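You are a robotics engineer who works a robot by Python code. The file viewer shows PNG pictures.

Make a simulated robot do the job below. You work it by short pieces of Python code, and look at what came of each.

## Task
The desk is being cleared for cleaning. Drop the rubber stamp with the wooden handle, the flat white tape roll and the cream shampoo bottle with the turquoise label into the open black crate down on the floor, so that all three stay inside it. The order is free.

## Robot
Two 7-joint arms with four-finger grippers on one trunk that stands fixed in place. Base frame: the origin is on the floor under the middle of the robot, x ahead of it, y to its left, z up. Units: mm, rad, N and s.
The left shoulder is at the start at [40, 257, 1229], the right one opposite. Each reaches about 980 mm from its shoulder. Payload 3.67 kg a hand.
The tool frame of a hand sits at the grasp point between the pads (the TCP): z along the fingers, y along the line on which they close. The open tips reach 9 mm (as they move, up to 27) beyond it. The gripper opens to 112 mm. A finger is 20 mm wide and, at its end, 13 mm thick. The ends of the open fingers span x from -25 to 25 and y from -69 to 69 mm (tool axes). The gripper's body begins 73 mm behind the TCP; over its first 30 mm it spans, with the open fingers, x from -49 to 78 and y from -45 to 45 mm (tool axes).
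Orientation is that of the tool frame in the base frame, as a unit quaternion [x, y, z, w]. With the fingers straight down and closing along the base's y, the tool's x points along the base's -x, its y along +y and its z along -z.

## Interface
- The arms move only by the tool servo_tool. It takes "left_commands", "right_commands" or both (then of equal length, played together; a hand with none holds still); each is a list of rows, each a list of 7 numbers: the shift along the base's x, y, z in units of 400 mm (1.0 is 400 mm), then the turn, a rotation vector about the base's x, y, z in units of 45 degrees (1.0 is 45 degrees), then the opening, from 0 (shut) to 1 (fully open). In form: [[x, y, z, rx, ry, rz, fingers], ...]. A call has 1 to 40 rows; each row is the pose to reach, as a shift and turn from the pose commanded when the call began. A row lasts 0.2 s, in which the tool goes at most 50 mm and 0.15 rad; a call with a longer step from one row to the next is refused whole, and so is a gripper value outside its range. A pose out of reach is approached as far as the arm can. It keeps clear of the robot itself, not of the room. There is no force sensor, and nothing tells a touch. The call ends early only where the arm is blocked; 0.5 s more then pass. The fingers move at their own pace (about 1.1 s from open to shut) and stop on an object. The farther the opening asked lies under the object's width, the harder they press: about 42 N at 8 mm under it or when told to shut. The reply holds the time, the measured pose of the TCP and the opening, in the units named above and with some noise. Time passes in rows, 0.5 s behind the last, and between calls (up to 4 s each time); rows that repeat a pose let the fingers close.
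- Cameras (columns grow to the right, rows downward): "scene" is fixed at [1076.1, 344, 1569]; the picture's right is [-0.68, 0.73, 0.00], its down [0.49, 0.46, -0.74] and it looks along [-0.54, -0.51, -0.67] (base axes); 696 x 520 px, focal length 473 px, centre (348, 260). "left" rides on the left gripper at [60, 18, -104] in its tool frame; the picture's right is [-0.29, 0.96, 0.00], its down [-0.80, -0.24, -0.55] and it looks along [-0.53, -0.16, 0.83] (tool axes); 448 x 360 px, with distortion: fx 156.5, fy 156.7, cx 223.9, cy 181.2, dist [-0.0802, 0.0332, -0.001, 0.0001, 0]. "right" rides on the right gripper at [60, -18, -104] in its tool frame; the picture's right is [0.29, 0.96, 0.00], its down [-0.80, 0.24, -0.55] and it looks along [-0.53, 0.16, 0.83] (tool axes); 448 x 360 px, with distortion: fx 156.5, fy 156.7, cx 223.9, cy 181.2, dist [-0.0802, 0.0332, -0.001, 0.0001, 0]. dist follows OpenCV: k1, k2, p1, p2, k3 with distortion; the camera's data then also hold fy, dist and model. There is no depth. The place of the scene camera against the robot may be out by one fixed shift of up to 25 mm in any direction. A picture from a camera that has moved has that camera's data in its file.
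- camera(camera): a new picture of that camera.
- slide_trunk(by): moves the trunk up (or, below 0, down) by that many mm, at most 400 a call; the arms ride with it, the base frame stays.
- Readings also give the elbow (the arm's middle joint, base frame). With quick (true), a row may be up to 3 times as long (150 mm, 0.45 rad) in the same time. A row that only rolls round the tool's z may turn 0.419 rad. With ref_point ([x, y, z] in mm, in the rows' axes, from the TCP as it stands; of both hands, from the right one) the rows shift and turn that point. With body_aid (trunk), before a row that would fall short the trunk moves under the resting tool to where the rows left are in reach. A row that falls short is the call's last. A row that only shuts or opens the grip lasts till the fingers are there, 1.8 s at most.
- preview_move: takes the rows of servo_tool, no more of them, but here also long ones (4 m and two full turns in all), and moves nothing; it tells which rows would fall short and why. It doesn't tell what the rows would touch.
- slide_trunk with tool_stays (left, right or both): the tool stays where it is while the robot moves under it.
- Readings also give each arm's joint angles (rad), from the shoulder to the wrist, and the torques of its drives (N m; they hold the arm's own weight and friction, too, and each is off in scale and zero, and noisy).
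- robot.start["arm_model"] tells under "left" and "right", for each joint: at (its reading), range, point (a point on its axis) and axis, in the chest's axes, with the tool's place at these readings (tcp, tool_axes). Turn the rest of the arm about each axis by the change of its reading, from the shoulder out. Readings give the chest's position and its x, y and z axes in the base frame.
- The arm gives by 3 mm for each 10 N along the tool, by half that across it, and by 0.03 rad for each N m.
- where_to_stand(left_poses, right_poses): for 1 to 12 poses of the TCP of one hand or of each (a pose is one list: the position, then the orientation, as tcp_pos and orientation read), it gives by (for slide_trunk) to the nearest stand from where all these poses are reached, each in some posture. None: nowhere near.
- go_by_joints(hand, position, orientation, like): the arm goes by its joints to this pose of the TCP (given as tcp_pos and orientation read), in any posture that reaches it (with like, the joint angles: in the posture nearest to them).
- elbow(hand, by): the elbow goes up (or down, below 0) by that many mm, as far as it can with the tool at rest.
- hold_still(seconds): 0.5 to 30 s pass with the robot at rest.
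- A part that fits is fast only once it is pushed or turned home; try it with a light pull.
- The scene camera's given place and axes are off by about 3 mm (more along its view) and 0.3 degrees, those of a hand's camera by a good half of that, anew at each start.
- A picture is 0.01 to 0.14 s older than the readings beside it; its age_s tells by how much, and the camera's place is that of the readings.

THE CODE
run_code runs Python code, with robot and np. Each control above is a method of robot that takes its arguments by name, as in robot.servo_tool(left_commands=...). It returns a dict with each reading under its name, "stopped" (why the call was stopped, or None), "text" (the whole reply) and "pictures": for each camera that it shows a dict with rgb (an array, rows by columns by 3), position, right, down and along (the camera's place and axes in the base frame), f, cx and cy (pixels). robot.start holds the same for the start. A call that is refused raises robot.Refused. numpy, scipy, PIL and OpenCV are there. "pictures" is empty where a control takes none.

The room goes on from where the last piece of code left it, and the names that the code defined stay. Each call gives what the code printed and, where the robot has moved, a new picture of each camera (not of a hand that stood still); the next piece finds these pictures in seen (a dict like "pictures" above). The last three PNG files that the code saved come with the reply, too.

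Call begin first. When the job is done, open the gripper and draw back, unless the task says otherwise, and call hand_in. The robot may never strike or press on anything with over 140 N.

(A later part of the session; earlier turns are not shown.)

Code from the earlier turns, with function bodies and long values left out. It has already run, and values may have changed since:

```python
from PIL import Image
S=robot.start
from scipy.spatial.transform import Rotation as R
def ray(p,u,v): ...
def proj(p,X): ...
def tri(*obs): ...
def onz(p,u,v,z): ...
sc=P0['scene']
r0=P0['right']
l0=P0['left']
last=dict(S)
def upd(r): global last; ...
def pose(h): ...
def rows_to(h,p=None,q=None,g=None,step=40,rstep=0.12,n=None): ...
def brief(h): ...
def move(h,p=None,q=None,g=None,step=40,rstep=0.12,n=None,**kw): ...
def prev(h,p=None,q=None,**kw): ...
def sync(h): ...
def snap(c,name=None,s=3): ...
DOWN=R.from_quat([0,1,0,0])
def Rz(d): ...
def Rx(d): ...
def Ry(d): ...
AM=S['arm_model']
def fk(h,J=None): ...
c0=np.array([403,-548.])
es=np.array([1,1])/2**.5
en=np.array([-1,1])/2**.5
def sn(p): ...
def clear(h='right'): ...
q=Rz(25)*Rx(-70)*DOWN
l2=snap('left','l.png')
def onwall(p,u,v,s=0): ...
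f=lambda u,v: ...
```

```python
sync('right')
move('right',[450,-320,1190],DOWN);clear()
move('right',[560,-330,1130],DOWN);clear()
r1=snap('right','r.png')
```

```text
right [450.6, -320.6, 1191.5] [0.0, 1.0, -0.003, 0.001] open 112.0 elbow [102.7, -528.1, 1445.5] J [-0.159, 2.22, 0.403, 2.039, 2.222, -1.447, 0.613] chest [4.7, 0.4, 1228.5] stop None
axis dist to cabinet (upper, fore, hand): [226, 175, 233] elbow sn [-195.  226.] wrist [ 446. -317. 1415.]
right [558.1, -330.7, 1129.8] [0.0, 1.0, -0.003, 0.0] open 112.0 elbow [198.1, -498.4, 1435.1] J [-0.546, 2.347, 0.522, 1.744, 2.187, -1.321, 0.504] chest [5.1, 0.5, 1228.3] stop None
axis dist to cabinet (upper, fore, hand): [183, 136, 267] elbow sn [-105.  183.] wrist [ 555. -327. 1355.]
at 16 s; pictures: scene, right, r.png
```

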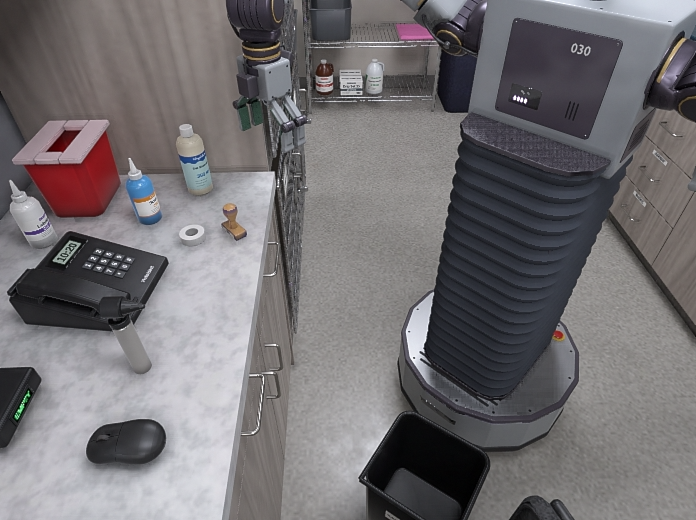

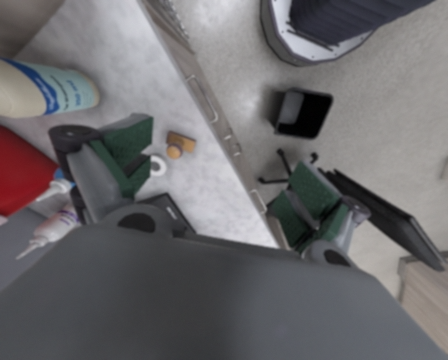

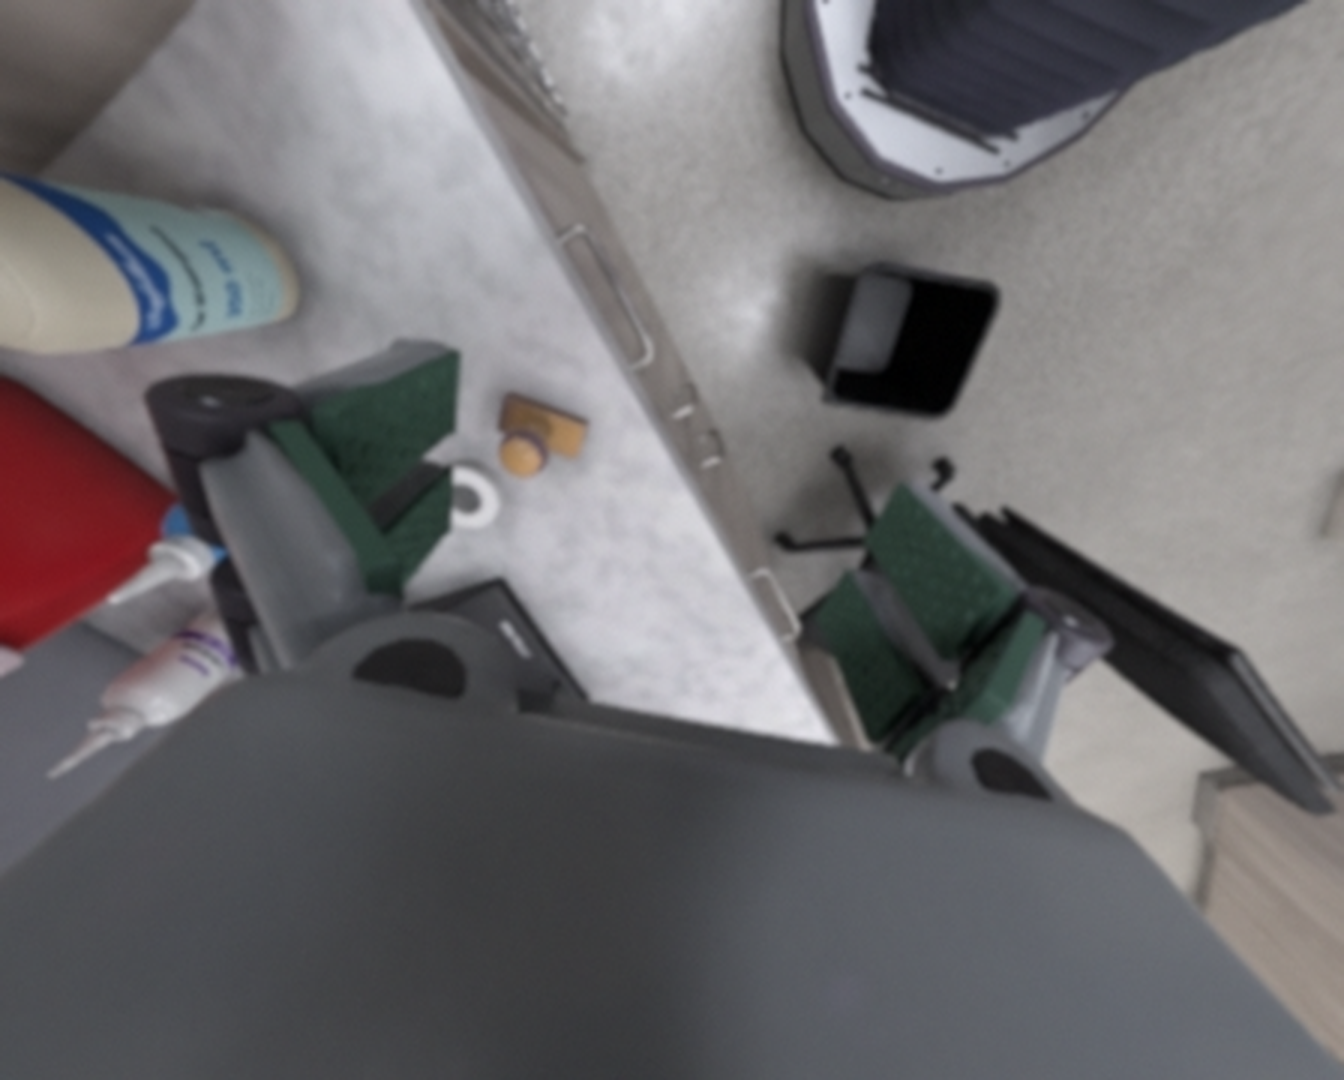

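```python
print('knob',tri((r1,*f(522,455)),(r0,*f(612,634)),(l2,*f(694,204))))
print('tape',tri((r1,*f(468,498)),(r0,*f(562,639)),(l2,*f(708,234))))
print([onz(r1,*f(u,v),910) for u,v in [(505,400),(587,425),(577,458),(500,432)]])
from scipy.optimize import least_squares
def fkfull(h,J,chest):
    m=AM[h];Rm=np.eye(3);t=np.zeros(3);pts=[]
    for a,p,ax,j in zip(m['at'],m['point'],m['axis'],J):
        p=np.array(p);ax=np.array(ax);ax=ax/np.linalg.norm(ax)
        pts.append(Rm@p+t);r=R.from_rotvec(ax*(j-a)).as_matrix();t=Rm@(p-r@p)+t;Rm=Rm@r
    pts.append(Rm@np.array(m['tcp'])+t)
    return np.array(pts)+chest,Rm@np.array(m['tool_axes']).T
def clr(P):
    out=[]
    for a,b in((2,3),(3,4),(4,5),(5,7)):
        out.append(round(min(np.hypot(*np.maximum(sn(P[a]*(1-t)+P[b]*t),0)) for t in np.linspace(0,1,20))))
    return out
def ik(h,p,q,cz,J0,j3=None):
    rg=np.array(AM[h]['range']);ch=np.array([4,0,cz])
    def res(J):
        P,Rm=fkfull(h,J,ch)
        e=list(P[-1]-p)+list(300*(R.from_matrix(Rm)*q.inv()).as_rotvec())
        if j3 is not None:e.append(100*(J[2]-j3))
        return e
    s=least_squares(res,np.clip(J0,rg[:,0]+.01,rg[:,1]-.01),bounds=(rg[:,0],rg[:,1]),max_nfev=60)
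    return s.x,np.linalg.norm(s.fun),fkfull(h,s.x,ch)[0]
J=np.array(last['right_joint angles'])
for name,p,q in [('stamp',[635,-410,950],DOWN),('tape',[709,-461,920],DOWN)]:
  for cz in (1129,1029):
    J0=J.copy()
    for j3 in (0.3,0.6,0.9,1.2,1.5,1.8):
        J0,e,P=ik('right',np.array(p),q,cz,J0,j3);print(name,cz,J0.round(2),round(e,1),P[3].round(),clr(P))
```

```text
knob (array([ 634.9, -409. ,  958. ]), [0.3, 2.3, 2.5])
tape (array([ 707.9, -459.1,  911.1]), [2.5, 3.0, 3.6])
[array([ 620.5, -436.3,  910. ]), array([ 622.1, -377.2,  910. ]), array([ 649.2, -379.4,  910. ]), array([ 645.1, -437.3,  910. ])]
stamp 1129 [-0.77  2.53  0.3   1.4   2.42 -1.13  0.16] 0.0 [ 265. -447. 1322.] [169, 100, 100, 262]
stamp 1129 [-0.88  2.35  0.6   1.4   2.13 -1.27  0.29] 0.0 [ 257. -492. 1275.] [143, 67, 67, 262]
stamp 1129 [-1.05  2.23  0.9   1.4   1.92 -1.39  0.35] 0.0 [ 253. -517. 1231.] [128, 50, 50, 262]
stamp 1129 [-1.15  2.18  1.07  1.42  1.83 -1.46  0.38] 13.6 [ 250. -527. 1208.] [123, 45, 45, 259]
stamp 1129 [-1.15  2.15  1.1   1.44  1.81 -1.47  0.39] 42.3 [ 245. -532. 1207.] [124, 46, 44, 255]
stamp 1129 [-1.15  2.14  1.12  1.46  1.79 -1.49  0.4 ] 71.0 [ 240. -535. 1205.] [124, 47, 44, 252]
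stamp 1029 [-0.64  2.57  0.3   1.33  2.48 -1.3   0.12] 0.4 [ 243. -437. 1254.] [191, 110, 109, 261]
stamp 1029 [-0.75  2.39  0.6   1.33  2.21 -1.43  0.24] 0.0 [ 242. -481. 1210.] [161, 79, 78, 262]
stamp 1029 [-0.91  2.27  0.9   1.33  2.   -1.55  0.32] 0.0 [ 246. -506. 1167.] [141, 60, 59, 262]
stamp 1029 [-1.09  2.21  1.2   1.33  1.84 -1.66  0.36] 0.0 [ 252. -519. 1128.] [127, 49, 49, 262]
stamp 1029 [-1.15  2.18  1.3   1.35  1.78 -1.7   0.37] 20.5 [ 251. -524. 1117.] [125, 47, 47, 259]
stamp 1029 [-1.15  2.17  1.32  1.37  1.78 -1.71  0.38] 49.4 [ 248. -527. 1116.] [125, 47, 46, 255]
tape 1129 [-1.05  2.57  0.41  0.99  2.47 -1.2  -0.02] 13.5 [ 316. -435. 1256.] [143, 96, 99, 269]
tape 1129 [-1.13  2.52  0.6   0.93  2.3  -1.29  0.02] 0.0 [ 319. -445. 1233.] [133, 88, 93, 278]
tape 1129 [-1.15  2.42  0.77  1.02  2.12 -1.31  0.1 ] 17.2 [ 304. -469. 1224.] [126, 67, 71, 271]
tape 1129 [-1.15  2.36  0.85  1.09  2.02 -1.33  0.15] 41.5 [ 291. -485. 1221.] [123, 54, 57, 265]
tape 1129 [-1.15  2.31  0.91  1.14  1.96 -1.34  0.18] 67.5 [ 282. -496. 1218.] [122, 46, 47, 259]
tape 1129 [-1.15  2.28  0.95  1.18  1.92 -1.36  0.21] 94.3 [ 275. -504. 1216.] [122, 41, 41, 255]
tape 1029 [-0.93  2.57  0.44  0.96  2.45 -1.36 -0.03] 17.9 [ 299. -434. 1190.] [155, 93, 93, 265]
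tape 1029 [-1.02  2.55  0.6   0.87  2.33 -1.45 -0.01] 0.0 [ 310. -435. 1168.] [146, 94, 96, 278]
tape 1029 [-1.12  2.46  0.9   0.87  2.08 -1.53  0.06] 0.0 [ 308. -456. 1141.] [132, 76, 80, 278]
tape 1029 [-1.15  2.39  1.05  0.94  1.94 -1.56  0.11] 17.2 [ 299. -473. 1130.] [127, 62, 65, 272]
tape 1029 [-1.15  2.35  1.11  1.    1.89 -1.57  0.15] 43.5 [ 289. -485. 1127.] [125, 53, 54, 266]
tape 1029 [-1.15  2.32  1.15  1.05  1.85 -1.58  0.17] 70.7 [ 282. -493. 1126.] [124, 47, 47, 261]
at 16 s; pictures: none, as the robot has not moved
```

```python
rng=np.random.default_rng(0);rg=np.array(AM['right']['range'])
def search(p,q,cz,N=40):
    out=[]
    for i in range(N):
        J0,e,P=ik('right',np.array(p,float),q,cz,rng.uniform(rg[:,0],rg[:,1]))
        if e<1: out.append((min(clr(P)),J0.round(2),P[3].round(),round(float(np.min(np.minimum(J0-rg[:,0],rg[:,1]-J0))),2)))
    out.sort(key=lambda x:-x[0])
    for o in out:print(o)
import time;t=time.time()
search([709,-461,920],DOWN,1129,40);print(time.time()-t)
```

```text
(268, array([ 1.47, -0.18,  1.33,  0.93,  1.78,  1.69,  2.42]), array([ 390., -221., 1103.]), 0.22)
(263, array([ 1.79, -0.15,  1.99,  0.93,  1.16,  1.4 ,  2.44]), array([ 386., -230., 1195.]), 0.25)
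(259, array([ 1.32, -0.12,  1.02,  0.93, -1.05, -1.82, -0.67]), array([ 385., -239., 1060.]), 0.19)
(251, array([ 1.9 , -0.08,  2.25,  0.93, -2.25, -1.3 , -0.63]), array([ 379., -250., 1227.]), 0.31)
(233, array([2.  , 0.01, 2.51, 0.93, 0.61, 1.22, 2.6 ]), array([ 370., -278., 1253.]), 0.06)
(228, array([2.01, 0.04, 2.56, 0.93, 0.54, 1.21, 2.62]), array([ 368., -285., 1257.]), 0.01)
(227, array([2.02, 0.04, 2.57, 0.93, 0.54, 1.21, 2.62]), array([ 368., -286., 1258.]), 0.0)
(227, array([2.02, 0.04, 2.56, 0.93, 0.54, 1.21, 2.62]), array([ 368., -286., 1258.]), 0.0)
(227, array([2.02, 0.04, 2.57, 0.93, 0.54, 1.21, 2.62]), array([ 368., -286., 1258.]), 0.0)
(132, array([ 1.07,  0.43, -0.17,  0.93, -2.75,  1.99,  3.  ]), array([ 338., -397., 1006.]), 0.0)
(132, array([ 1.07,  0.43, -0.17,  0.93, -2.75,  1.99,  3.  ]), array([ 338., -397., 1005.]), 0.0)
(132, array([ 1.07,  0.43, -0.17,  0.93, -2.75,  1.99,  3.  ]), array([ 338., -396., 1005.]), 0.0)
(113, array([ 1.09,  0.51, -0.33,  0.93,  0.58, -1.96, -0.07]), array([ 331., -418., 1016.]), 0.05)
(99, array([-1.1 ,  2.57,  0.48,  0.93,  2.42, -1.25, -0.02]), array([ 322., -433., 1244.]), 0.0)
(94, array([-1.11,  2.55,  0.52,  0.93,  2.37, -1.26, -0.  ]), array([ 321., -438., 1240.]), 0.02)
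(85, array([-1.15,  2.5 ,  0.65,  0.93,  2.26, -1.3 ,  0.03]), array([ 318., -449., 1229.]), 0.0)
(83, array([ 1.18,  0.65, -0.67,  0.93,  0.91, -1.87,  0.04]), array([ 320., -451., 1044.]), 0.14)
(66, array([ 1.3 ,  0.73, -0.97,  0.93,  1.16, -1.77,  0.1 ]), array([ 314., -470., 1074.]), 0.24)
(62, array([ 1.35,  0.75, -1.09,  0.93,  1.24, -1.74,  0.11]), array([ 312., -474., 1086.]), 0.27)
(54, array([ 1.58,  0.8 , -1.57,  0.94, -1.57,  1.59, -3.  ]), array([ 308., -484., 1135.]), 0.0)
(54, array([ 1.58,  0.8 , -1.57,  0.94, -1.57,  1.59, -3.  ]), array([ 308., -484., 1135.]), 0.0)
8.123511791229248
at 16 s; pictures: none, as the robot has not moved
```

```python
def search(p,q,cz,N=40,filt=None):
    out=[]
    for i in range(N):
        J0=rng.uniform(rg[:,0],rg[:,1]);J0[5]=-abs(J0[5])
        J0,e,P=ik('right',np.array(p,float),q,cz,J0)
        if e<1: out.append((min(clr(P)),J0.round(2).tolist(),P[3].round().tolist(),round(float(np.min(np.minimum(J0-rg[:,0],rg[:,1]-J0))),2)))
    out.sort(key=lambda x:x[1][2])
    for o in out:print(o)
print('crate');search([523,113,250],DOWN,879,50)
print('above crate');search([523,113,1000],DOWN,1129,40)
print('bottle');search([588,-612,1000],Rx(-55)*Rz(-90)*DOWN,1129,40)
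```

```text
crate
(417, [1.21, -0.36, -2.57, 0.66, -1.03, 0.79, -2.17], [333.0, -116.0, 740.0], 0.0)
(417, [1.2, -0.36, -2.56, 0.66, 2.1, -0.79, 0.97], [333.0, -116.0, 740.0], 0.0)
(417, [1.2, -0.35, -2.56, 0.66, -1.04, 0.79, -2.17], [333.0, -116.0, 740.0], 0.0)
(417, [1.2, -0.35, -2.56, 0.66, -1.04, 0.79, -2.17], [333.0, -116.0, 740.0], 0.01)
(415, [1.19, -0.34, -2.52, 0.66, 2.05, -0.81, 0.98], [333.0, -119.0, 737.0], 0.05)
(410, [1.16, -0.3, -2.4, 0.66, 1.91, -0.84, 1.0], [333.0, -128.0, 729.0], 0.1)
(407, [1.15, -0.29, -2.34, 0.66, -1.31, 0.86, -2.13], [332.0, -133.0, 724.0], 0.11)
(406, [1.14, -0.28, -2.33, 0.66, -1.33, 0.87, -2.13], [332.0, -134.0, 723.0], 0.12)
(402, [1.1, -0.25, -2.2, 0.66, -1.47, 0.91, -2.12], [330.0, -142.0, 713.0], 0.15)
(395, [0.94, -0.18, -1.75, 0.66, 1.19, -1.07, 1.0], [311.0, -160.0, 675.0], 0.22)
(395, [0.92, -0.18, -1.71, 0.66, 1.15, -1.08, 0.99], [309.0, -160.0, 672.0], 0.22)
(397, [0.86, -0.18, -1.55, 0.66, 1.0, -1.13, 0.96], [299.0, -161.0, 659.0], 0.23)
(405, [0.77, -0.19, -1.32, 0.66, 0.76, -1.19, 0.9], [282.0, -158.0, 642.0], 0.21)
(418, [0.68, -0.22, -1.09, 0.66, 0.54, -1.24, 0.84], [264.0, -150.0, 629.0], 0.18)
(420, [0.67, -0.23, -1.05, 0.66, 0.5, -1.24, 0.83], [261.0, -148.0, 627.0], 0.17)
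(435, [0.6, -0.28, -0.84, 0.66, 0.29, -1.27, 0.75], [245.0, -135.0, 619.0], 0.12)
(447, [0.55, -0.33, -0.66, 0.66, 0.1, -1.28, 0.69], [232.0, -122.0, 615.0], 0.07)
(458, [0.5, -0.39, -0.47, 0.66, -0.08, -1.28, 0.62], [220.0, -107.0, 615.0], 0.01)
above crate
(417, [2.48, -0.24, -2.45, 1.42, -0.28, 1.08, -2.32], [266.0, -151.0, 1381.0], 0.12)
(416, [2.48, -0.24, -2.45, 1.42, 2.85, -1.08, 0.83], [267.0, -152.0, 1381.0], 0.01)
(414, [2.47, -0.23, -2.44, 1.42, 2.84, -1.09, 0.84], [269.0, -154.0, 1380.0], 0.02)
(291, [1.91, 0.1, -1.76, 1.42, 1.93, -1.48, 1.27], [374.0, -258.0, 1244.0], 0.5)
(289, [1.88, 0.11, -1.72, 1.42, 1.9, -1.51, 1.27], [377.0, -260.0, 1236.0], 0.5)
(286, [1.75, 0.12, -1.57, 1.41, 1.75, -1.62, 1.3], [387.0, -263.0, 1196.0], 0.39)
(286, [1.71, 0.12, -1.52, 1.42, 1.7, -1.66, 1.31], [389.0, -263.0, 1183.0], 0.35)
(286, [1.7, 0.12, -1.5, 1.42, 1.68, -1.67, 1.31], [390.0, -263.0, 1178.0], 0.34)
(287, [1.66, 0.11, -1.46, 1.42, 1.65, -1.7, 1.31], [391.0, -262.0, 1168.0], 0.31)
(298, [1.5, 0.08, -1.27, 1.41, 1.45, -1.85, 1.31], [393.0, -250.0, 1116.0], 0.16)
(300, [1.47, 0.07, -1.24, 1.42, 1.42, -1.88, 1.31], [392.0, -248.0, 1106.0], 0.13)
(300, [1.47, 0.07, -1.24, 1.42, 1.42, -1.87, 1.31], [392.0, -248.0, 1107.0], 0.13)
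(306, [1.42, 0.05, -1.18, 1.42, 1.36, -1.92, 1.3], [391.0, -243.0, 1092.0], 0.09)
(308, [1.4, 0.04, -1.16, 1.42, 1.33, -1.94, 1.29], [390.0, -240.0, 1086.0], 0.07)
(309, [1.4, 0.04, -1.15, 1.42, 1.32, -1.94, 1.29], [389.0, -239.0, 1083.0], 0.06)
(309, [1.39, 0.04, -1.15, 1.42, 1.32, -1.95, 1.29], [389.0, -239.0, 1083.0], 0.06)
(310, [1.39, 0.04, -1.14, 1.42, 1.31, -1.95, 1.29], [389.0, -238.0, 1081.0], 0.06)
(314, [1.36, 0.02, -1.11, 1.42, 1.27, -1.98, 1.28], [388.0, -234.0, 1073.0], 0.03)
(314, [1.36, 0.02, -1.11, 1.42, 1.28, -1.98, 1.28], [388.0, -234.0, 1073.0], 0.03)
(317, [1.35, 0.02, -1.09, 1.42, -1.89, 1.99, -1.87], [387.0, -231.0, 1068.0], 0.02)
(319, [1.34, 0.01, -1.08, 1.42, 1.24, -2.0, 1.27], [386.0, -229.0, 1065.0], 0.01)
(319, [1.33, 0.01, -1.07, 1.42, 1.23, -2.01, 1.27], [386.0, -229.0, 1063.0], 0.0)
(319, [1.33, 0.01, -1.07, 1.42, 1.23, -2.0, 1.27], [386.0, -229.0, 1064.0], 0.0)
bottle
(42, [2.18, 1.03, -2.41, 1.58, 1.01, -1.7, 2.02], [217.0, -544.0, 1227.0], 0.16)
(35, [1.97, 1.11, -2.1, 1.58, 0.86, -1.8, 1.95], [212.0, -557.0, 1187.0], 0.21)
(33, [1.81, 1.14, -1.88, 1.58, -2.37, 1.85, -1.24], [211.0, -562.0, 1162.0], 0.16)
(38, [1.05, 1.08, -0.91, 1.58, 0.35, -2.01, 1.63], [213.0, -553.0, 1056.0], 0.0)
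(38, [1.05, 1.08, -0.9, 1.58, 0.35, -2.01, 1.63], [213.0, -553.0, 1055.0], 0.0)
(38, [1.05, 1.08, -0.9, 1.58, -2.8, 2.01, -1.51], [213.0, -553.0, 1055.0], 0.0)
(86, [0.66, 0.62, -0.12, 1.58, -0.4, -1.99, 1.12], [244.0, -455.0, 923.0], 0.01)
(86, [0.65, 0.51, -0.03, 1.58, -0.54, -1.95, 1.03], [253.0, -426.0, 907.0], 0.06)
(86, [0.65, 0.42, 0.05, 1.58, 2.48, 1.9, -2.18], [261.0, -400.0, 897.0], 0.1)
(86, [-0.68, 2.56, 0.09, 1.58, 1.49, -1.3, 2.15], [249.0, -446.0, 1341.0], 0.01)
(86, [0.69, 0.19, 0.25, 1.58, -0.93, -1.76, 0.81], [284.0, -329.0, 886.0], 0.25)
(86, [0.71, 0.14, 0.3, 1.58, -0.99, -1.72, 0.78], [289.0, -312.0, 887.0], 0.29)
(65, [-0.74, 2.34, 0.33, 1.58, 1.27, -1.49, 2.11], [232.0, -499.0, 1297.0], 0.23)
(86, [0.73, 0.06, 0.36, 1.58, -1.07, -1.66, 0.74], [297.0, -288.0, 891.0], 0.35)
(86, [0.82, -0.12, 0.55, 1.58, -1.28, -1.49, 0.67], [316.0, -228.0, 913.0], 0.28)
(48, [-0.85, 2.19, 0.57, 1.58, 1.1, -1.63, 2.06], [221.0, -531.0, 1254.0], 0.3)
(86, [0.97, -0.31, 0.79, 1.58, -1.51, -1.28, 0.63], [336.0, -169.0, 958.0], 0.09)
(39, [-1.04, 2.07, 0.86, 1.58, 0.94, -1.75, 1.99], [215.0, -551.0, 1209.0], 0.11)
(37, [-1.1, 2.05, 0.94, 1.58, 0.91, -1.77, 1.97], [213.0, -554.0, 1199.0], 0.05)
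(86, [2.16, -0.3, 2.37, 1.58, 2.86, -0.6, 1.58], [337.0, -171.0, 1302.0], 0.0)
(85, [2.2, -0.26, 2.43, 1.58, 2.72, -0.62, 1.68], [333.0, -185.0, 1315.0], 0.13)
(86, [2.26, -0.18, 2.53, 1.58, -0.61, 0.66, -1.34], [325.0, -210.0, 1334.0], 0.04)
(86, [2.26, -0.18, 2.53, 1.58, -0.62, 0.66, -1.34], [325.0, -210.0, 1334.0], 0.03)
at 16 s; pictures: none, as the robot has not moved
```

```python
for name,p,q in [('stamp',[635,-410,950],DOWN),('stampup',[635,-410,1050],DOWN),('tape',[709,-461,920],DOWN),('bottle',[588,-612,1000],Rx(-55)*Rz(-90)*DOWN),('bottle2',[588,-612,1000],Rz(-70)*Ry(-55)*DOWN),('mid',[600,-150,1050],Ry(-30)*DOWN)]:
  for cz in (1229,1329,1390):
    for j3 in (0,0.6):
        J0,e,P=ik('right',np.array(p),q,cz,np.array([1,.2,0,1,0,-1.7,0.]),j3);print(name,cz,J0.round(2),round(e,1),P[3].round(),clr(P))
```

```text
stamp 1229 [ 0.68  0.49 -0.14  1.4   0.54 -2.01  0.05] 19.0 [ 262. -417. 1009.] [192, 122, 121, 255]
stamp 1229 [ 0.86 -0.19  0.62  1.39 -0.64 -2.01 -0.63] 2.9 [ 322. -207. 1024.] [351, 285, 249, 262]
stamp 1329 [ 0.58  0.33 -0.    1.31  0.29 -1.9  -0.09] 0.0 [ 250. -367. 1070.] [237, 162, 157, 262]
stamp 1329 [ 0.72 -0.15  0.6   1.31 -0.51 -1.86 -0.55] 0.0 [ 293. -220. 1087.] [346, 274, 239, 262]
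stamp 1390 [ 0.54  0.3   0.    1.22  0.27 -1.78 -0.1 ] 0.0 [ 241. -360. 1121.] [249, 169, 162, 262]
stamp 1390 [ 0.67 -0.13  0.6   1.22 -0.46 -1.74 -0.51] 0.0 [ 280. -228. 1134.] [343, 269, 234, 262]
stampup 1229 [ 0.86  0.73 -0.37  1.46  0.92 -2.01  0.24] 46.7 [ 265. -480. 1078.] [146, 73, 73, 241]
stampup 1229 [ 1.12 -0.32  0.81  1.42 -1.   -2.01 -0.78] 23.9 [ 356. -166. 1102.] [382, 321, 266, 265]
stampup 1329 [ 0.68  0.49 -0.14  1.4   0.54 -2.01  0.05] 19.0 [ 262. -417. 1109.] [192, 122, 121, 255]
stampup 1329 [ 0.86 -0.19  0.62  1.39 -0.64 -2.01 -0.63] 2.9 [ 322. -207. 1124.] [351, 285, 249, 262]
stampup 1390 [ 0.61  0.34 -0.    1.35  0.3  -1.98 -0.08] 0.0 [ 258. -371. 1140.] [228, 158, 155, 262]
stampup 1390 [ 0.77 -0.16  0.6   1.35 -0.55 -1.92 -0.57] 0.0 [ 303. -216. 1159.] [347, 277, 242, 262]
tape 1229 [ 0.94  0.34 -0.    0.89  0.21 -1.85 -0.22] 0.0 [ 327. -370. 1061.] [193, 151, 152, 278]
tape 1229 [ 1.03  0.04  0.6   0.89 -0.5  -1.81 -0.5 ] 0.0 [ 355. -287. 1074.] [266, 225, 222, 278]
tape 1329 [ 0.89  0.31 -0.    0.73  0.2  -1.64 -0.23] 0.0 [ 320. -363. 1146.] [203, 155, 155, 278]
tape 1329 [ 0.96  0.08  0.6   0.73 -0.44 -1.61 -0.45] 0.0 [ 342. -300. 1154.] [255, 213, 211, 278]
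tape 1390 [ 0.93  0.29 -0.    0.5   0.17 -1.46 -0.26] 0.0 [ 330. -356. 1217.] [206, 162, 162, 278]
tape 1390 [ 0.98  0.13  0.6   0.5  -0.42 -1.44 -0.4 ] 0.0 [ 343. -320. 1222.] [236, 201, 200, 278]
bottle 1229 [ 0.5   0.46  0.    1.54 -0.55 -1.83  1.17] 0.0 [ 220. -411.  970.] [226, 133, 120, 86]
bottle 1229 [ 0.69 -0.16  0.6   1.54 -1.26 -1.37  0.81] 0.0 [ 284. -216.  978.] [353, 267, 206, 86]
bottle 1329 [ 0.4   0.41  0.    1.43 -0.57 -1.68  1.31] 0.0 [ 197. -395. 1047.] [254, 153, 128, 86]
bottle 1329 [ 0.57 -0.14  0.6   1.43 -1.22 -1.28  1.  ] 0.0 [ 253. -224. 1051.] [357, 265, 200, 86]
bottle 1390 [ 0.38  0.37  0.    1.32 -0.6  -1.58  1.4 ] 0.0 [ 191. -383. 1100.] [267, 164, 134, 86]
bottle 1390 [ 0.53 -0.11  0.6   1.32 -1.22 -1.22  1.12] 0.0 [ 240. -233. 1102.] [355, 261, 197, 86]
bottle2 1229 [ 0.31  0.65  0.    1.75 -0.23 -1.66  1.07] 0.0 [ 156. -467.  974.] [232, 138, 91, 86]
bottle2 1229 [ 0.56 -0.17  0.6   1.75 -0.93 -1.23  0.44] 0.0 [ 249. -213.  949.] [369, 268, 161, 86]
bottle2 1329 [ 0.21  0.56  0.    1.65 -0.33 -1.49  1.17] 0.0 [ 133. -441. 1046.] [267, 165, 101, 86]
bottle2 1329 [ 0.42 -0.16  0.6   1.65 -0.91 -1.1   0.62] 0.0 [ 210. -218. 1023.] [382, 273, 159, 86]
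bottle2 1390 [ 0.18  0.49  0.    1.54 -0.4  -1.37  1.23] 0.0 [ 127. -421. 1093.] [285, 181, 108, 86]
bottle2 1390 [ 0.37 -0.14  0.6   1.54 -0.92 -1.01  0.74] 0.0 [ 193. -225. 1075.] [386, 275, 157, 86]
mid 1229 [ 0.46 -0.4  -0.05  2.   -0.43 -1.92 -0.13] 5.2 [ 212. -116.  955.] [460, 437, 405, 406]
mid 1229 [ 0.49 -0.4   0.01  1.98 -0.39 -1.93 -0.16] 62.1 [ 222. -118.  960.] [456, 427, 388, 388]
mid 1329 [ 0.26 -0.4  -0.04  1.97 -0.4  -1.69 -0.12] 4.2 [ 154. -116. 1026.] [476, 447, 405, 406]
mid 1329 [ 0.29 -0.4   0.02  1.95 -0.35 -1.71 -0.16] 61.1 [ 164. -118. 1029.] [474, 437, 388, 389]
mid 1390 [ 0.16 -0.4  -0.02  1.92 -0.38 -1.55 -0.12] 2.2 [ 125. -117. 1078.] [482, 454, 405, 407]
mid 1390 [ 0.19 -0.4   0.04  1.9  -0.33 -1.56 -0.16] 59.2 [ 135. -119. 1080.] [480, 443, 388, 389]
at 16 s; pictures: none, as the robot has not moved
```

```python
move('right',[500,-280,1150],DOWN);clear()
upd(robot.slide_trunk(by=150));sync('left');sync('right');brief('right')
JA=np.array(last['right_joint angles']);cz=last['chest position'][2];ch=np.array([4,0,cz])
JD,e,P=ik('right',np.array([620,-300,1130]),Ry(-30)*DOWN,cz,np.array([.6,0,0.3,1.5,0,-1.7,0.]),0.2);print(JD.round(2),e,P[3])
for t in np.linspace(0,1,11):
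    P,Rm=fkfull('right',JA*(1-t)+JD*t,ch);print(round(t,1),P[3].round(),P[5].round(),P[7].round(),Rm[:,2].round(2),clr(P))
```

```text
right [498.9, -281.3, 1149.7] [0.0, 1.0, -0.004, 0.002] open 112.0 elbow [167.3, -500.0, 1454.0] J [-0.415, 2.332, 0.538, 1.946, 2.206, -1.33, 0.66] chest [4.8, 0.9, 1228.3] stop None
axis dist to cabinet (upper, fore, hand): [203, 174, 285] elbow sn [-129.  203.] wrist [ 495. -276. 1376.]
right [500.4, -281.3, 1300.5] [0.0, 1.0, -0.003, 0.001] open 112.0 elbow [170.3, -504.0, 1596.4] J [-0.421, 2.321, 0.548, 1.944, 2.201, -1.342, 0.661] chest [4.8, 0.1, 1376.8] stop None
[ 0.41 -0.15  0.2   1.96 -0.13 -1.82 -0.25] 3.3512463094878346e-13 [ 209.59345172 -206.91985767 1072.39855449]
0.0 [ 167. -500. 1598.] [ 494. -279. 1526.] [ 496. -280. 1305.] [ 0.01 -0.01 -1.  ] [201, 159, 157, 283]
0.1 [ 127. -554. 1543.] [ 478. -362. 1536.] [ 512. -364. 1317.] [ 0.15 -0.01 -0.99] [191, 136, 116, 201]
0.2 [  93. -591. 1472.] [ 458. -433. 1524.] [ 520. -438. 1311.] [ 0.28 -0.02 -0.96] [189, 122, 76, 127]
0.3 [  71. -606. 1390.] [ 440. -487. 1494.] [ 523. -496. 1288.] [ 0.37 -0.04 -0.93] [194, 117, 42, 71]
0.4 [  63. -599. 1306.] [ 429. -521. 1451.] [ 526. -535. 1253.] [ 0.44 -0.06 -0.9 ] [204, 119, 19, 37]
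0.5 [  70. -571. 1225.] [ 427. -532. 1403.] [ 533. -549. 1210.] [ 0.48 -0.08 -0.87] [220, 129, 11, 28]
0.6 [  89. -523. 1154.] [ 435. -520. 1357.] [ 547. -539. 1167.] [ 0.51 -0.09 -0.86] [240, 144, 25, 42]
0.7 [ 118. -458. 1101.] [ 451. -487. 1321.] [ 565. -505. 1132.] [ 0.51 -0.08 -0.85] [266, 167, 62, 78]
0.8 [ 151. -380. 1068.] [ 472. -436. 1301.] [ 587. -451. 1111.] [ 0.51 -0.07 -0.85] [297, 196, 120, 132]
0.9 [ 184. -295. 1058.] [ 494. -372. 1300.] [ 607. -380. 1110.] [ 0.51 -0.04 -0.86] [335, 248, 193, 198]
1.0 [ 210. -207. 1072.] [ 509. -300. 1322.] [ 620. -300. 1130.] [ 0.5   0.   -0.87] [392, 323, 269, 270]
at 19 s; pictures: scene, right, left
```

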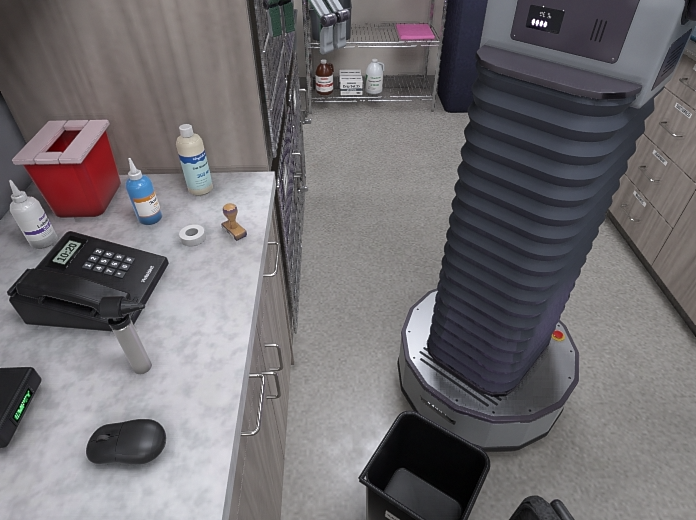

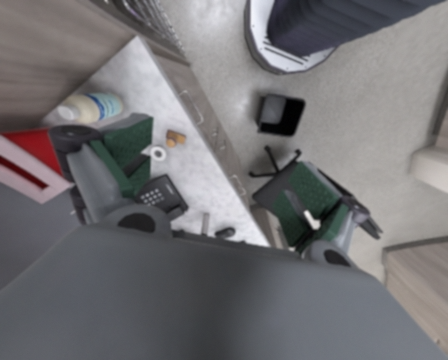

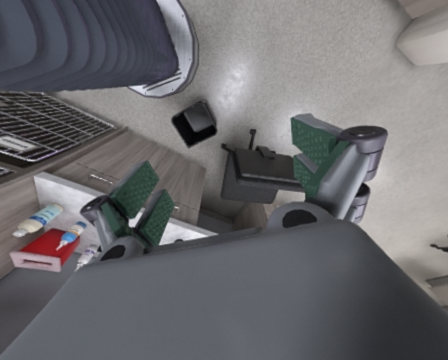

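```python
N=8
def unpack(x): return np.vstack([JA,x.reshape(N-1,7),JD])
def res(x):
    W=unpack(x);e=list((np.diff(W,axis=0)*150).ravel())
    for i in range(1,N):
        t=i/N
        P,Rm=fkfull('right',W[i],ch)
        e+=list((P[7]-(np.array([490,-250,1300])*(1-t)+np.array([560,-270,1150])*t))*np.array([.6,.6,.4]))
        e+=list(60*(R.from_matrix(Rm)*(Ry(-30*t)*DOWN).inv()).as_rotvec())
    return e
x0=np.array([JA+(JD-JA)*i/N for i in range(1,N)]).ravel()
s=least_squares(res,x0,bounds=(np.tile(rg[:,0]+.15,N-1),np.tile(rg[:,1]-.15,N-1)),max_nfev=40)
W=unpack(s.x)
for i in range(N+1):
    P,Rm=fkfull('right',W[i],ch);m=clr(fkfull('right',(W[i]+W[min(i+1,N)])/2,ch)[0])
    print(W[i].round(2),P[3].round(),P[5].round(),P[7].round(),Rm[:,2].round(2),clr(P),m)
```

```text
[-0.42  2.32  0.55  1.94  2.2  -1.34  0.66] [ 167. -500. 1598.] [ 494. -279. 1526.] [ 496. -280. 1305.] [ 0.01 -0.01 -1.  ] [201, 159, 157, 283] [194, 154, 148, 250]
[-0.31  2.01  0.5   2.14  2.   -1.22  0.62] [ 116. -565. 1527.] [ 435. -323. 1505.] [ 480. -288. 1291.] [ 0.2   0.16 -0.97] [191, 153, 148, 227] [190, 151, 142, 199]
[-0.17  1.66  0.38  2.26  1.75 -1.19  0.57] [  77. -603. 1416.] [ 394. -363. 1464.] [ 474. -299. 1268.] [ 0.36  0.29 -0.89] [192, 153, 144, 185] [196, 155, 142, 173]
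[-0.03  1.29  0.23  2.32  1.47 -1.27  0.5 ] [  69. -594. 1288.] [ 379. -376. 1417.] [ 484. -296. 1239.] [ 0.47  0.36 -0.8 ] [203, 161, 147, 174] [213, 168, 150, 175]
[ 0.08  0.95  0.12  2.32  1.17 -1.42  0.39] [  88. -543. 1181.] [ 386. -363. 1380.] [ 506. -285. 1211.] [ 0.54  0.35 -0.76] [226, 178, 159, 186] [242, 190, 168, 194]
[ 0.15  0.64  0.07  2.29  0.87 -1.58  0.27] [ 114. -467. 1107.] [ 401. -341. 1356.] [ 531. -276. 1189.] [ 0.59  0.29 -0.76] [261, 206, 183, 207] [283, 221, 197, 216]
[ 0.2   0.35  0.06  2.24  0.56 -1.73  0.11] [ 140. -377. 1063.] [ 422. -320. 1342.] [ 554. -274. 1170.] [ 0.6   0.2  -0.78] [307, 240, 216, 229] [329, 259, 229, 236]
[ 0.28  0.08  0.1   2.14  0.22 -1.82 -0.06] [ 168. -284. 1051.] [ 455. -304. 1331.] [ 581. -279. 1150.] [ 0.57  0.11 -0.81] [353, 284, 246, 249] [370, 301, 253, 255]
[ 0.41 -0.15  0.2   1.96 -0.13 -1.82 -0.25] [ 210. -207. 1072.] [ 509. -300. 1322.] [ 620. -300. 1130.] [ 0.5   0.   -0.87] [392, 323, 269, 270] [392, 323, 269, 270]
at 19 s; pictures: none, as the robot has not moved
```

```python
def gj(J,h='right'):
    P,Rm=fkfull(h,J,np.array(last['chest position']))
    upd(robot.go_by_joints(hand=h,position=P[7].tolist(),orientation=R.from_matrix(Rm).as_quat().tolist(),like=[float(j) for j in J]))
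    sync('left');sync('right');brief(h);clear()
    d=np.abs(np.array(last[h+'_joint angles'])-J).max();print('  dJ',round(d,2));return d
for i in range(1,5):
    if gj(W[i])>0.3: break
```

```text
right [480.6, -288.3, 1290.9] [-0.051, 0.99, 0.072, 0.106] open 112.0 elbow [112.5, -566.1, 1532.2] J [-0.286, 2.019, 0.49, 2.15, 1.997, -1.216, 0.635] chest [4.7, 0.3, 1378.8] stop None
axis dist to cabinet (upper, fore, hand): [193, 164, 230] elbow sn [-215.  193.] wrist [ 431. -319. 1508.]
  dJ 0.02
right [475.2, -297.4, 1269.8] [-0.08, 0.968, 0.134, 0.199] open 112.0 elbow [75.6, -606.3, 1414.2] J [-0.138, 1.656, 0.36, 2.276, 1.745, -1.199, 0.579] chest [4.4, 0.2, 1378.8] stop None
axis dist to cabinet (upper, fore, hand): [192, 157, 189] elbow sn [-270.  192.] wrist [ 390. -360. 1469.]
  dJ 0.03
right [484.3, -294.6, 1241.2] [-0.098, 0.945, 0.164, 0.265] open 112.0 elbow [67.4, -600.3, 1297.1] J [-0.049, 1.304, 0.251, 2.328, 1.475, -1.26, 0.501] chest [4.5, 0.7, 1379.9] stop None
axis dist to cabinet (upper, fore, hand): [204, 157, 177] elbow sn [-270.  204.] wrist [ 377. -373. 1421.]
  dJ 0.02
right [506.9, -283.8, 1214.7] [-0.106, 0.934, 0.155, 0.305] open 112.0 elbow [71.7, -595.5, 1290.0] J [0.007, 1.307, 0.091, 2.327, 1.335, -1.127, 0.511] chest [4.4, -0.4, 1380.4] stop None
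axis dist to cabinet (upper, fore, hand): [200, 161, 189] elbow sn [-266.  200.] wrist [ 384. -360. 1388.]
  dJ 0.36
at 26 s; pictures: scene, right
```

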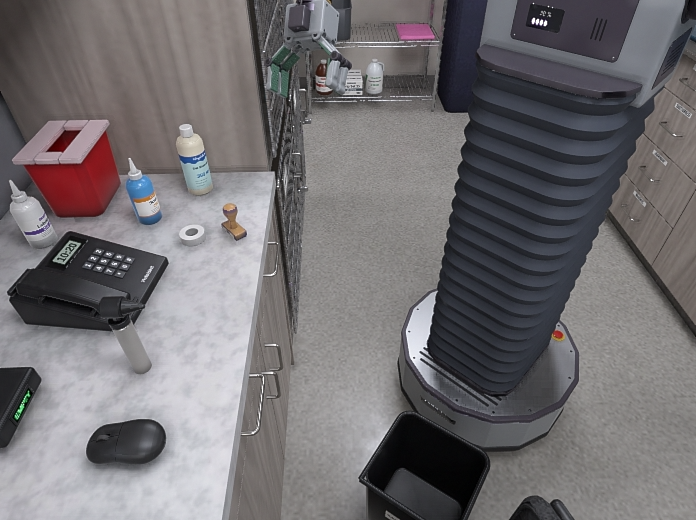

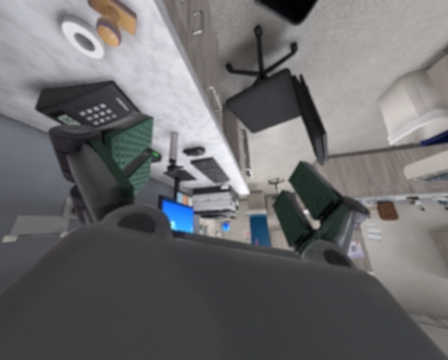

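```python
move('right',[560,-260,1190]);clear()
r=upd(robot.elbow(hand='right',by=-200));sync('right');brief('right');clear();print(r['text'][-500:])
```

```text
right [560.8, -259.5, 1189.9] [-0.107, 0.933, 0.154, 0.306] open 112.0 elbow [131.2, -563.2, 1230.6] J [0.368, 1.086, -0.281, 2.185, 1.164, -1.229, 0.487] chest [4.6, 0.6, 1379.8] stop None
axis dist to cabinet (upper, fore, hand): [183, 151, 215] elbow sn [-201.  183.] wrist [ 437. -336. 1361.]
right [559.8, -259.3, 1189.1] [-0.107, 0.933, 0.155, 0.306] open 112.0 elbow [166.7, -340.3, 1062.0] J [0.288, 0.23, 0.131, 2.185, 0.649, -1.836, 0.023] chest [5.2, 2.1, 1380.4] stop None
axis dist to cabinet (upper, fore, hand): [315, 214, 217] elbow sn [-17. 315.] wrist [ 438. -334. 1362.]
cp_pos: [559.8, -259.3, 1189.1]
right_orientation: [-0.107, 0.933, 0.155, 0.306]
right_opening: 112.0
right_joint angles: [0.288, 0.23, 0.131, 2.185, 0.649, -1.836, 0.023]
right_joint torques: [17.04, 4.91, 1.93, 9.04, 0.24, 0.93, 0.07]
right_elbow: [166.7, -340.3, 1062.0]
right hand out of reach, approached as far as the arm can: row 1
trunk travel left (down, up): [-501.0, 13.0]
chest position: [5.2, 2.1, 1380.4]
chest axes: [[1.0, -0.0001, -0.0034], [0.0, 1.0, -0.0013], [0.0034, 0.0013, 1.0]]
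at 30 s; pictures: scene, right
```

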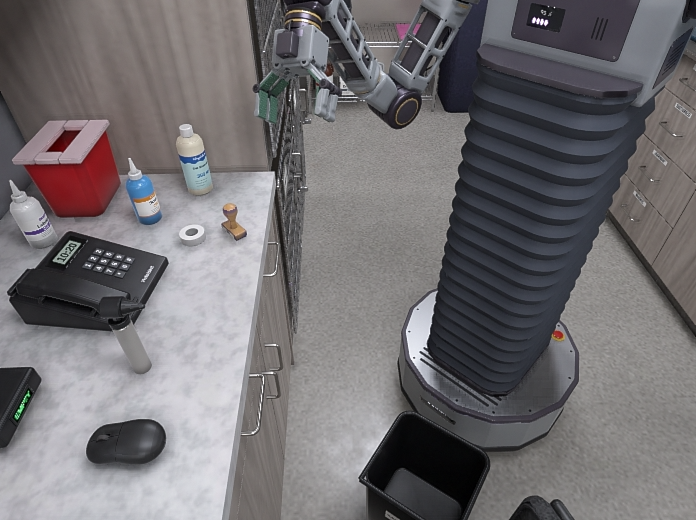

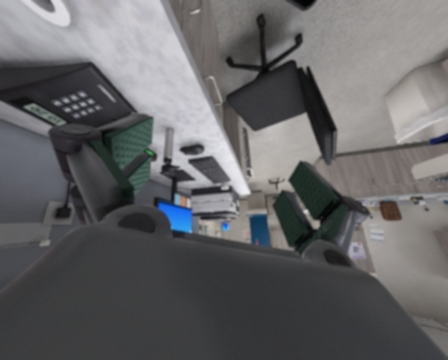

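```python
move('right',[625,-360,1090],Ry(-12)*DOWN);clear()
move('right',[635,-409,1030],DOWN);clear()
r2=snap('right','r.png')
```

```text
right [624.3, -361.8, 1090.2] [0.0, 0.995, -0.001, 0.104] open 112.0 elbow [222.4, -410.9, 1120.6] J [0.511, 0.463, -0.117, 1.691, 0.51, -1.922, 0.168] chest [5.0, 0.8, 1379.5] stop None
axis dist to cabinet (upper, fore, hand): [226, 164, 255] elbow sn [-28. 226.] wrist [ 574. -358. 1309.]
right [634.8, -408.9, 1030.0] [0.001, 1.0, -0.001, 0.002] open 112.0 elbow [244.8, -416.4, 1141.5] J [0.606, 0.483, -0.162, 1.377, 0.522, -1.92, 0.054] chest [5.2, 0.7, 1379.5] stop None
axis dist to cabinet (upper, fore, hand): [207, 137, 260] elbow sn [-15. 207.] wrist [ 630. -408. 1255.]
at 33 s; pictures: scene, right, r.png
```

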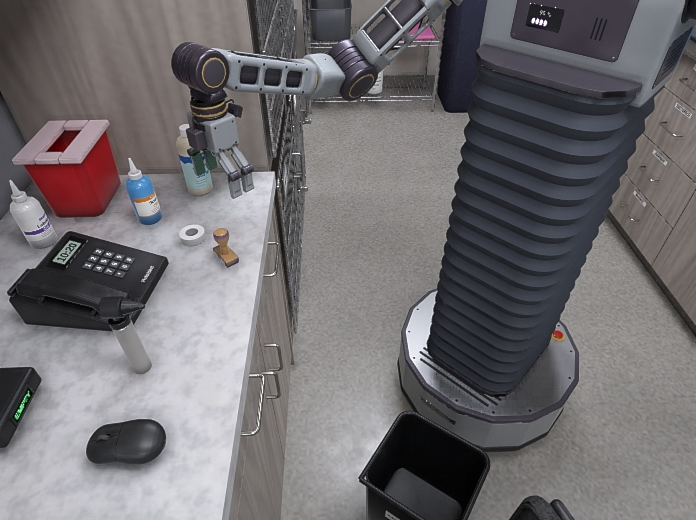

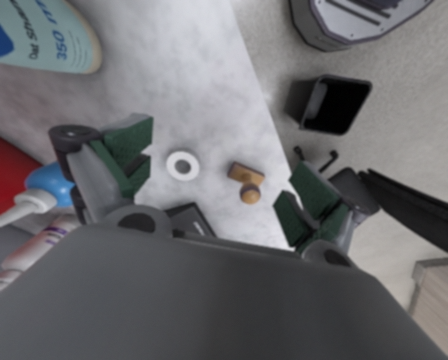

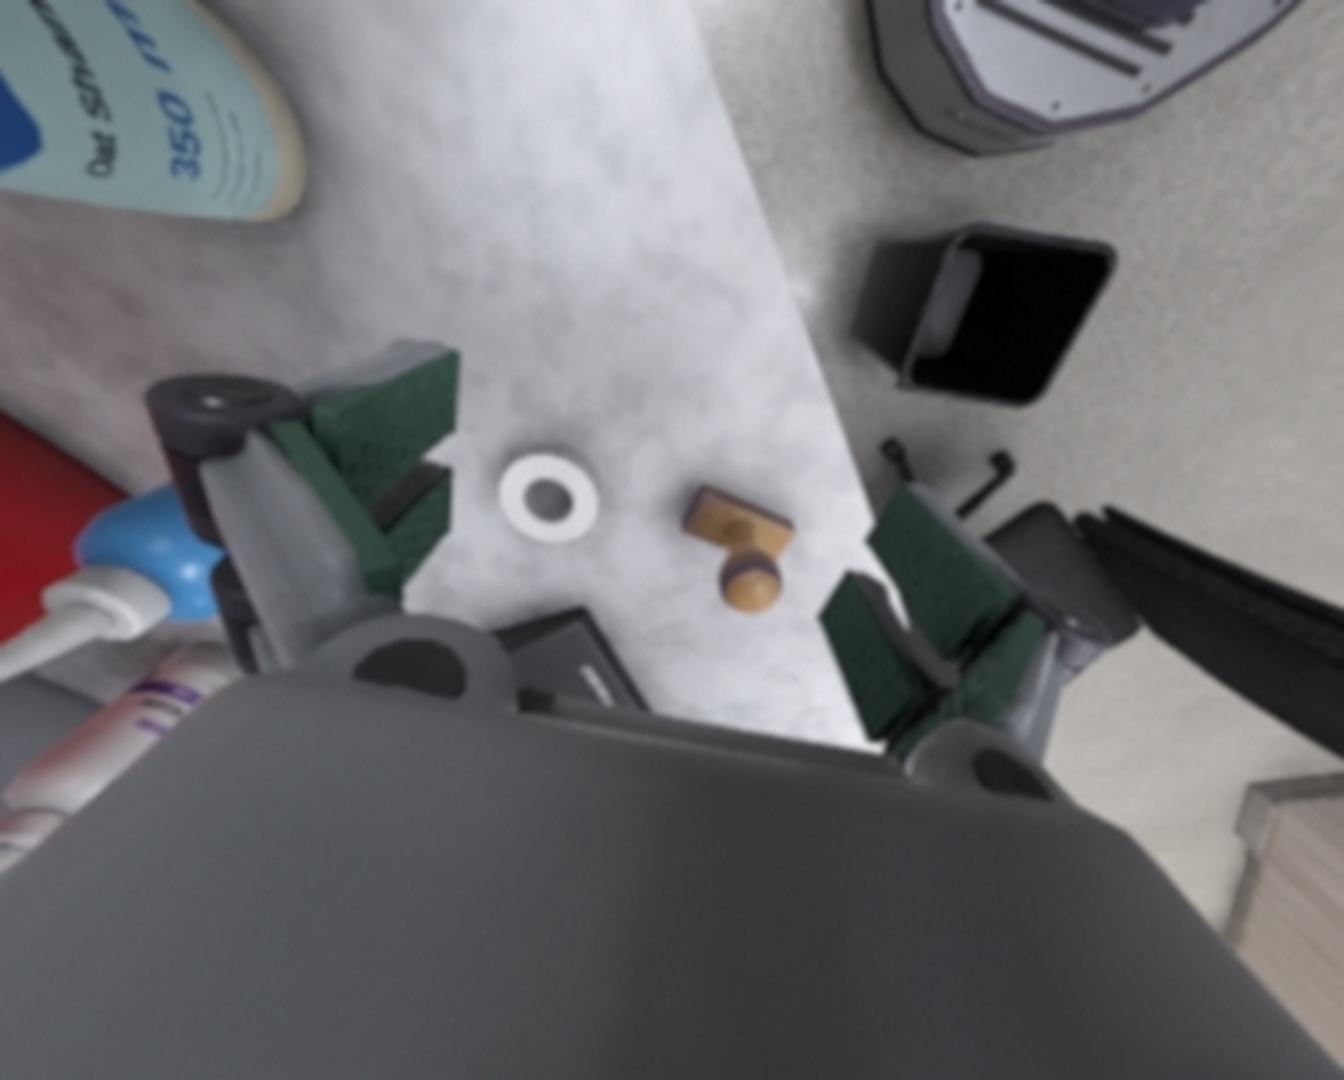

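```python
sc2=snap('scene')
upd(robot.hold_still(seconds=2))
sc3=snap('scene');r3=snap('right')
Image.fromarray(np.hstack([sc['rgb'][100:290,100:320],sc2['rgb'][100:290,100:320],sc3['rgb'][100:290,100:320]])).resize((1980,570),Image.LANCZOS).save('s.png')
print('knob',tri((sc2,221,235),(r2,*f(750,582))))
print('tape',tri((r1,*f(468,498)),(r2,*f(548,498)),(r0,*f(562,639)),(l2,*f(708,234))))
print('knob at z958',onz(r2,*f(750,582),958))
print([onz(r2,*f(u,v),910) for u,v in [(703,490),(793,528),(775,562),(685,525)]])
print([onz(r2,*f(u,v),911) for u,v in [(499,492),(598,502),(545,454),(552,542)]])
```

```text
knob (array([ 698.5, -356.9,  960.6]), [4.3, 4.3])
tape (array([ 707.7, -459. ,  911.2]), [2.4, 0.4, 3.0, 3.7])
knob at z958 [ 696.3 -353.6  958. ]
[array([ 679.3, -380.4,  910. ]), array([ 687. , -324.3,  910. ]), array([ 711.7, -324.5,  910. ]), array([ 702.8, -383. ,  910. ])]
[array([ 711.3, -484.9,  911. ]), array([ 702. , -432.4,  911. ]), array([ 682.5, -464.1,  911. ]), array([ 735. , -452.5,  911. ])]
at 35 s; pictures: scene, s.png
```

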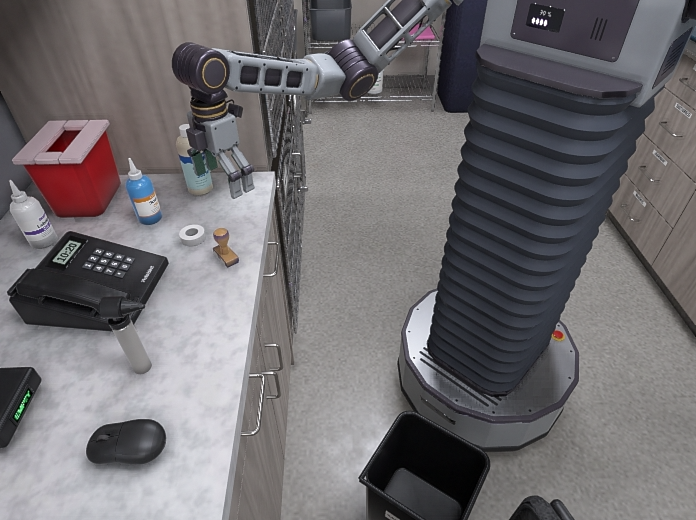

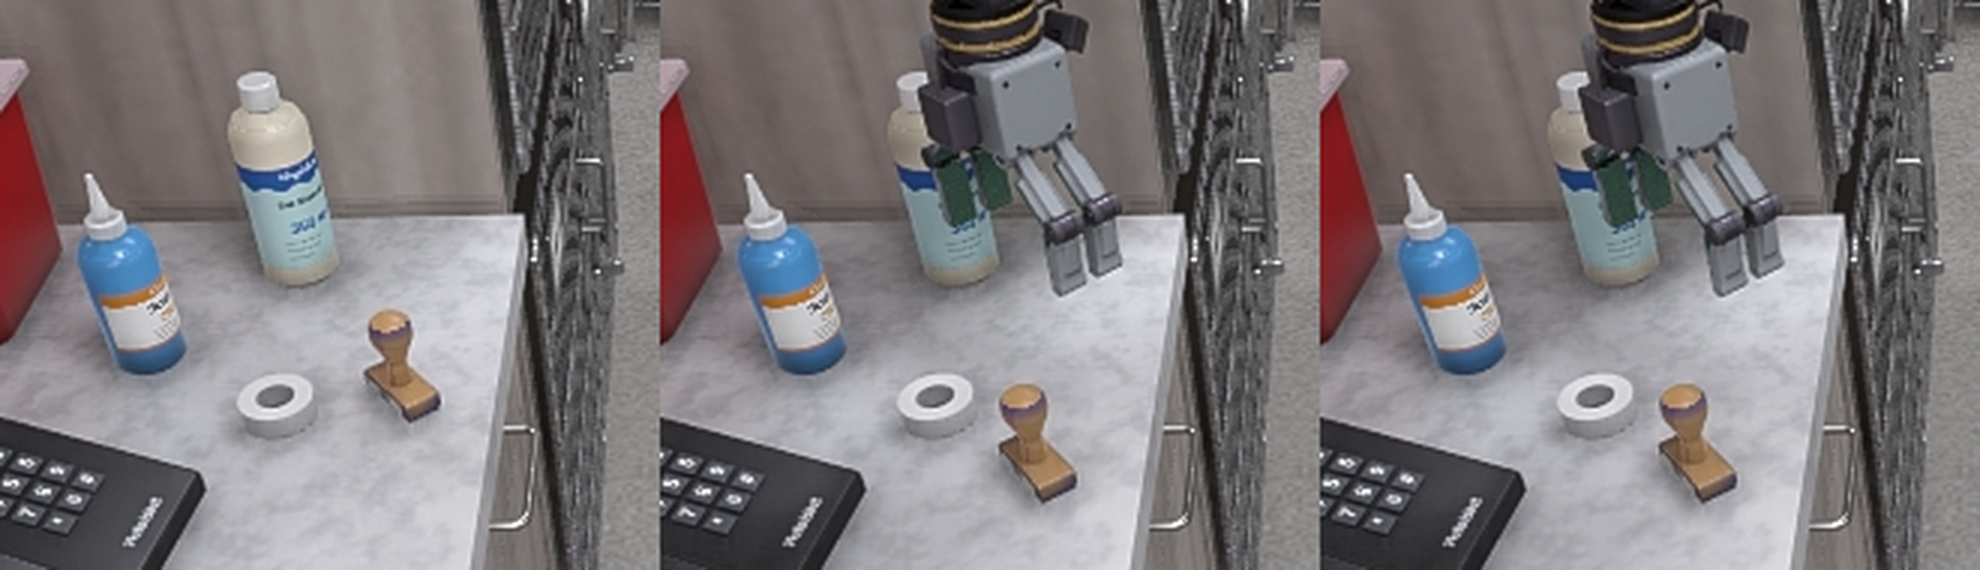

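```python
move('right',[696,-354,1000],Rz(-8)*DOWN,g=0.65);clear()
r4=snap('right','r.png')
print(proj(r4,[696,-354,958])*3)
```

```text
right [696.1, -355.3, 999.8] [0.068, 0.998, -0.001, 0.003] open 72.6 elbow [292.3, -365.1, 1161.2] J [0.764, 0.333, -0.246, 1.093, 0.419, -1.796, 0.19] chest [5.1, 0.9, 1379.5] stop None
axis dist to cabinet (upper, fore, hand): [216, 189, 342] elbow sn [ 56. 208.] wrist [ 691. -352. 1224.]
[672.91127546 460.92906582]
at 37 s; pictures: scene, right, r.png
```

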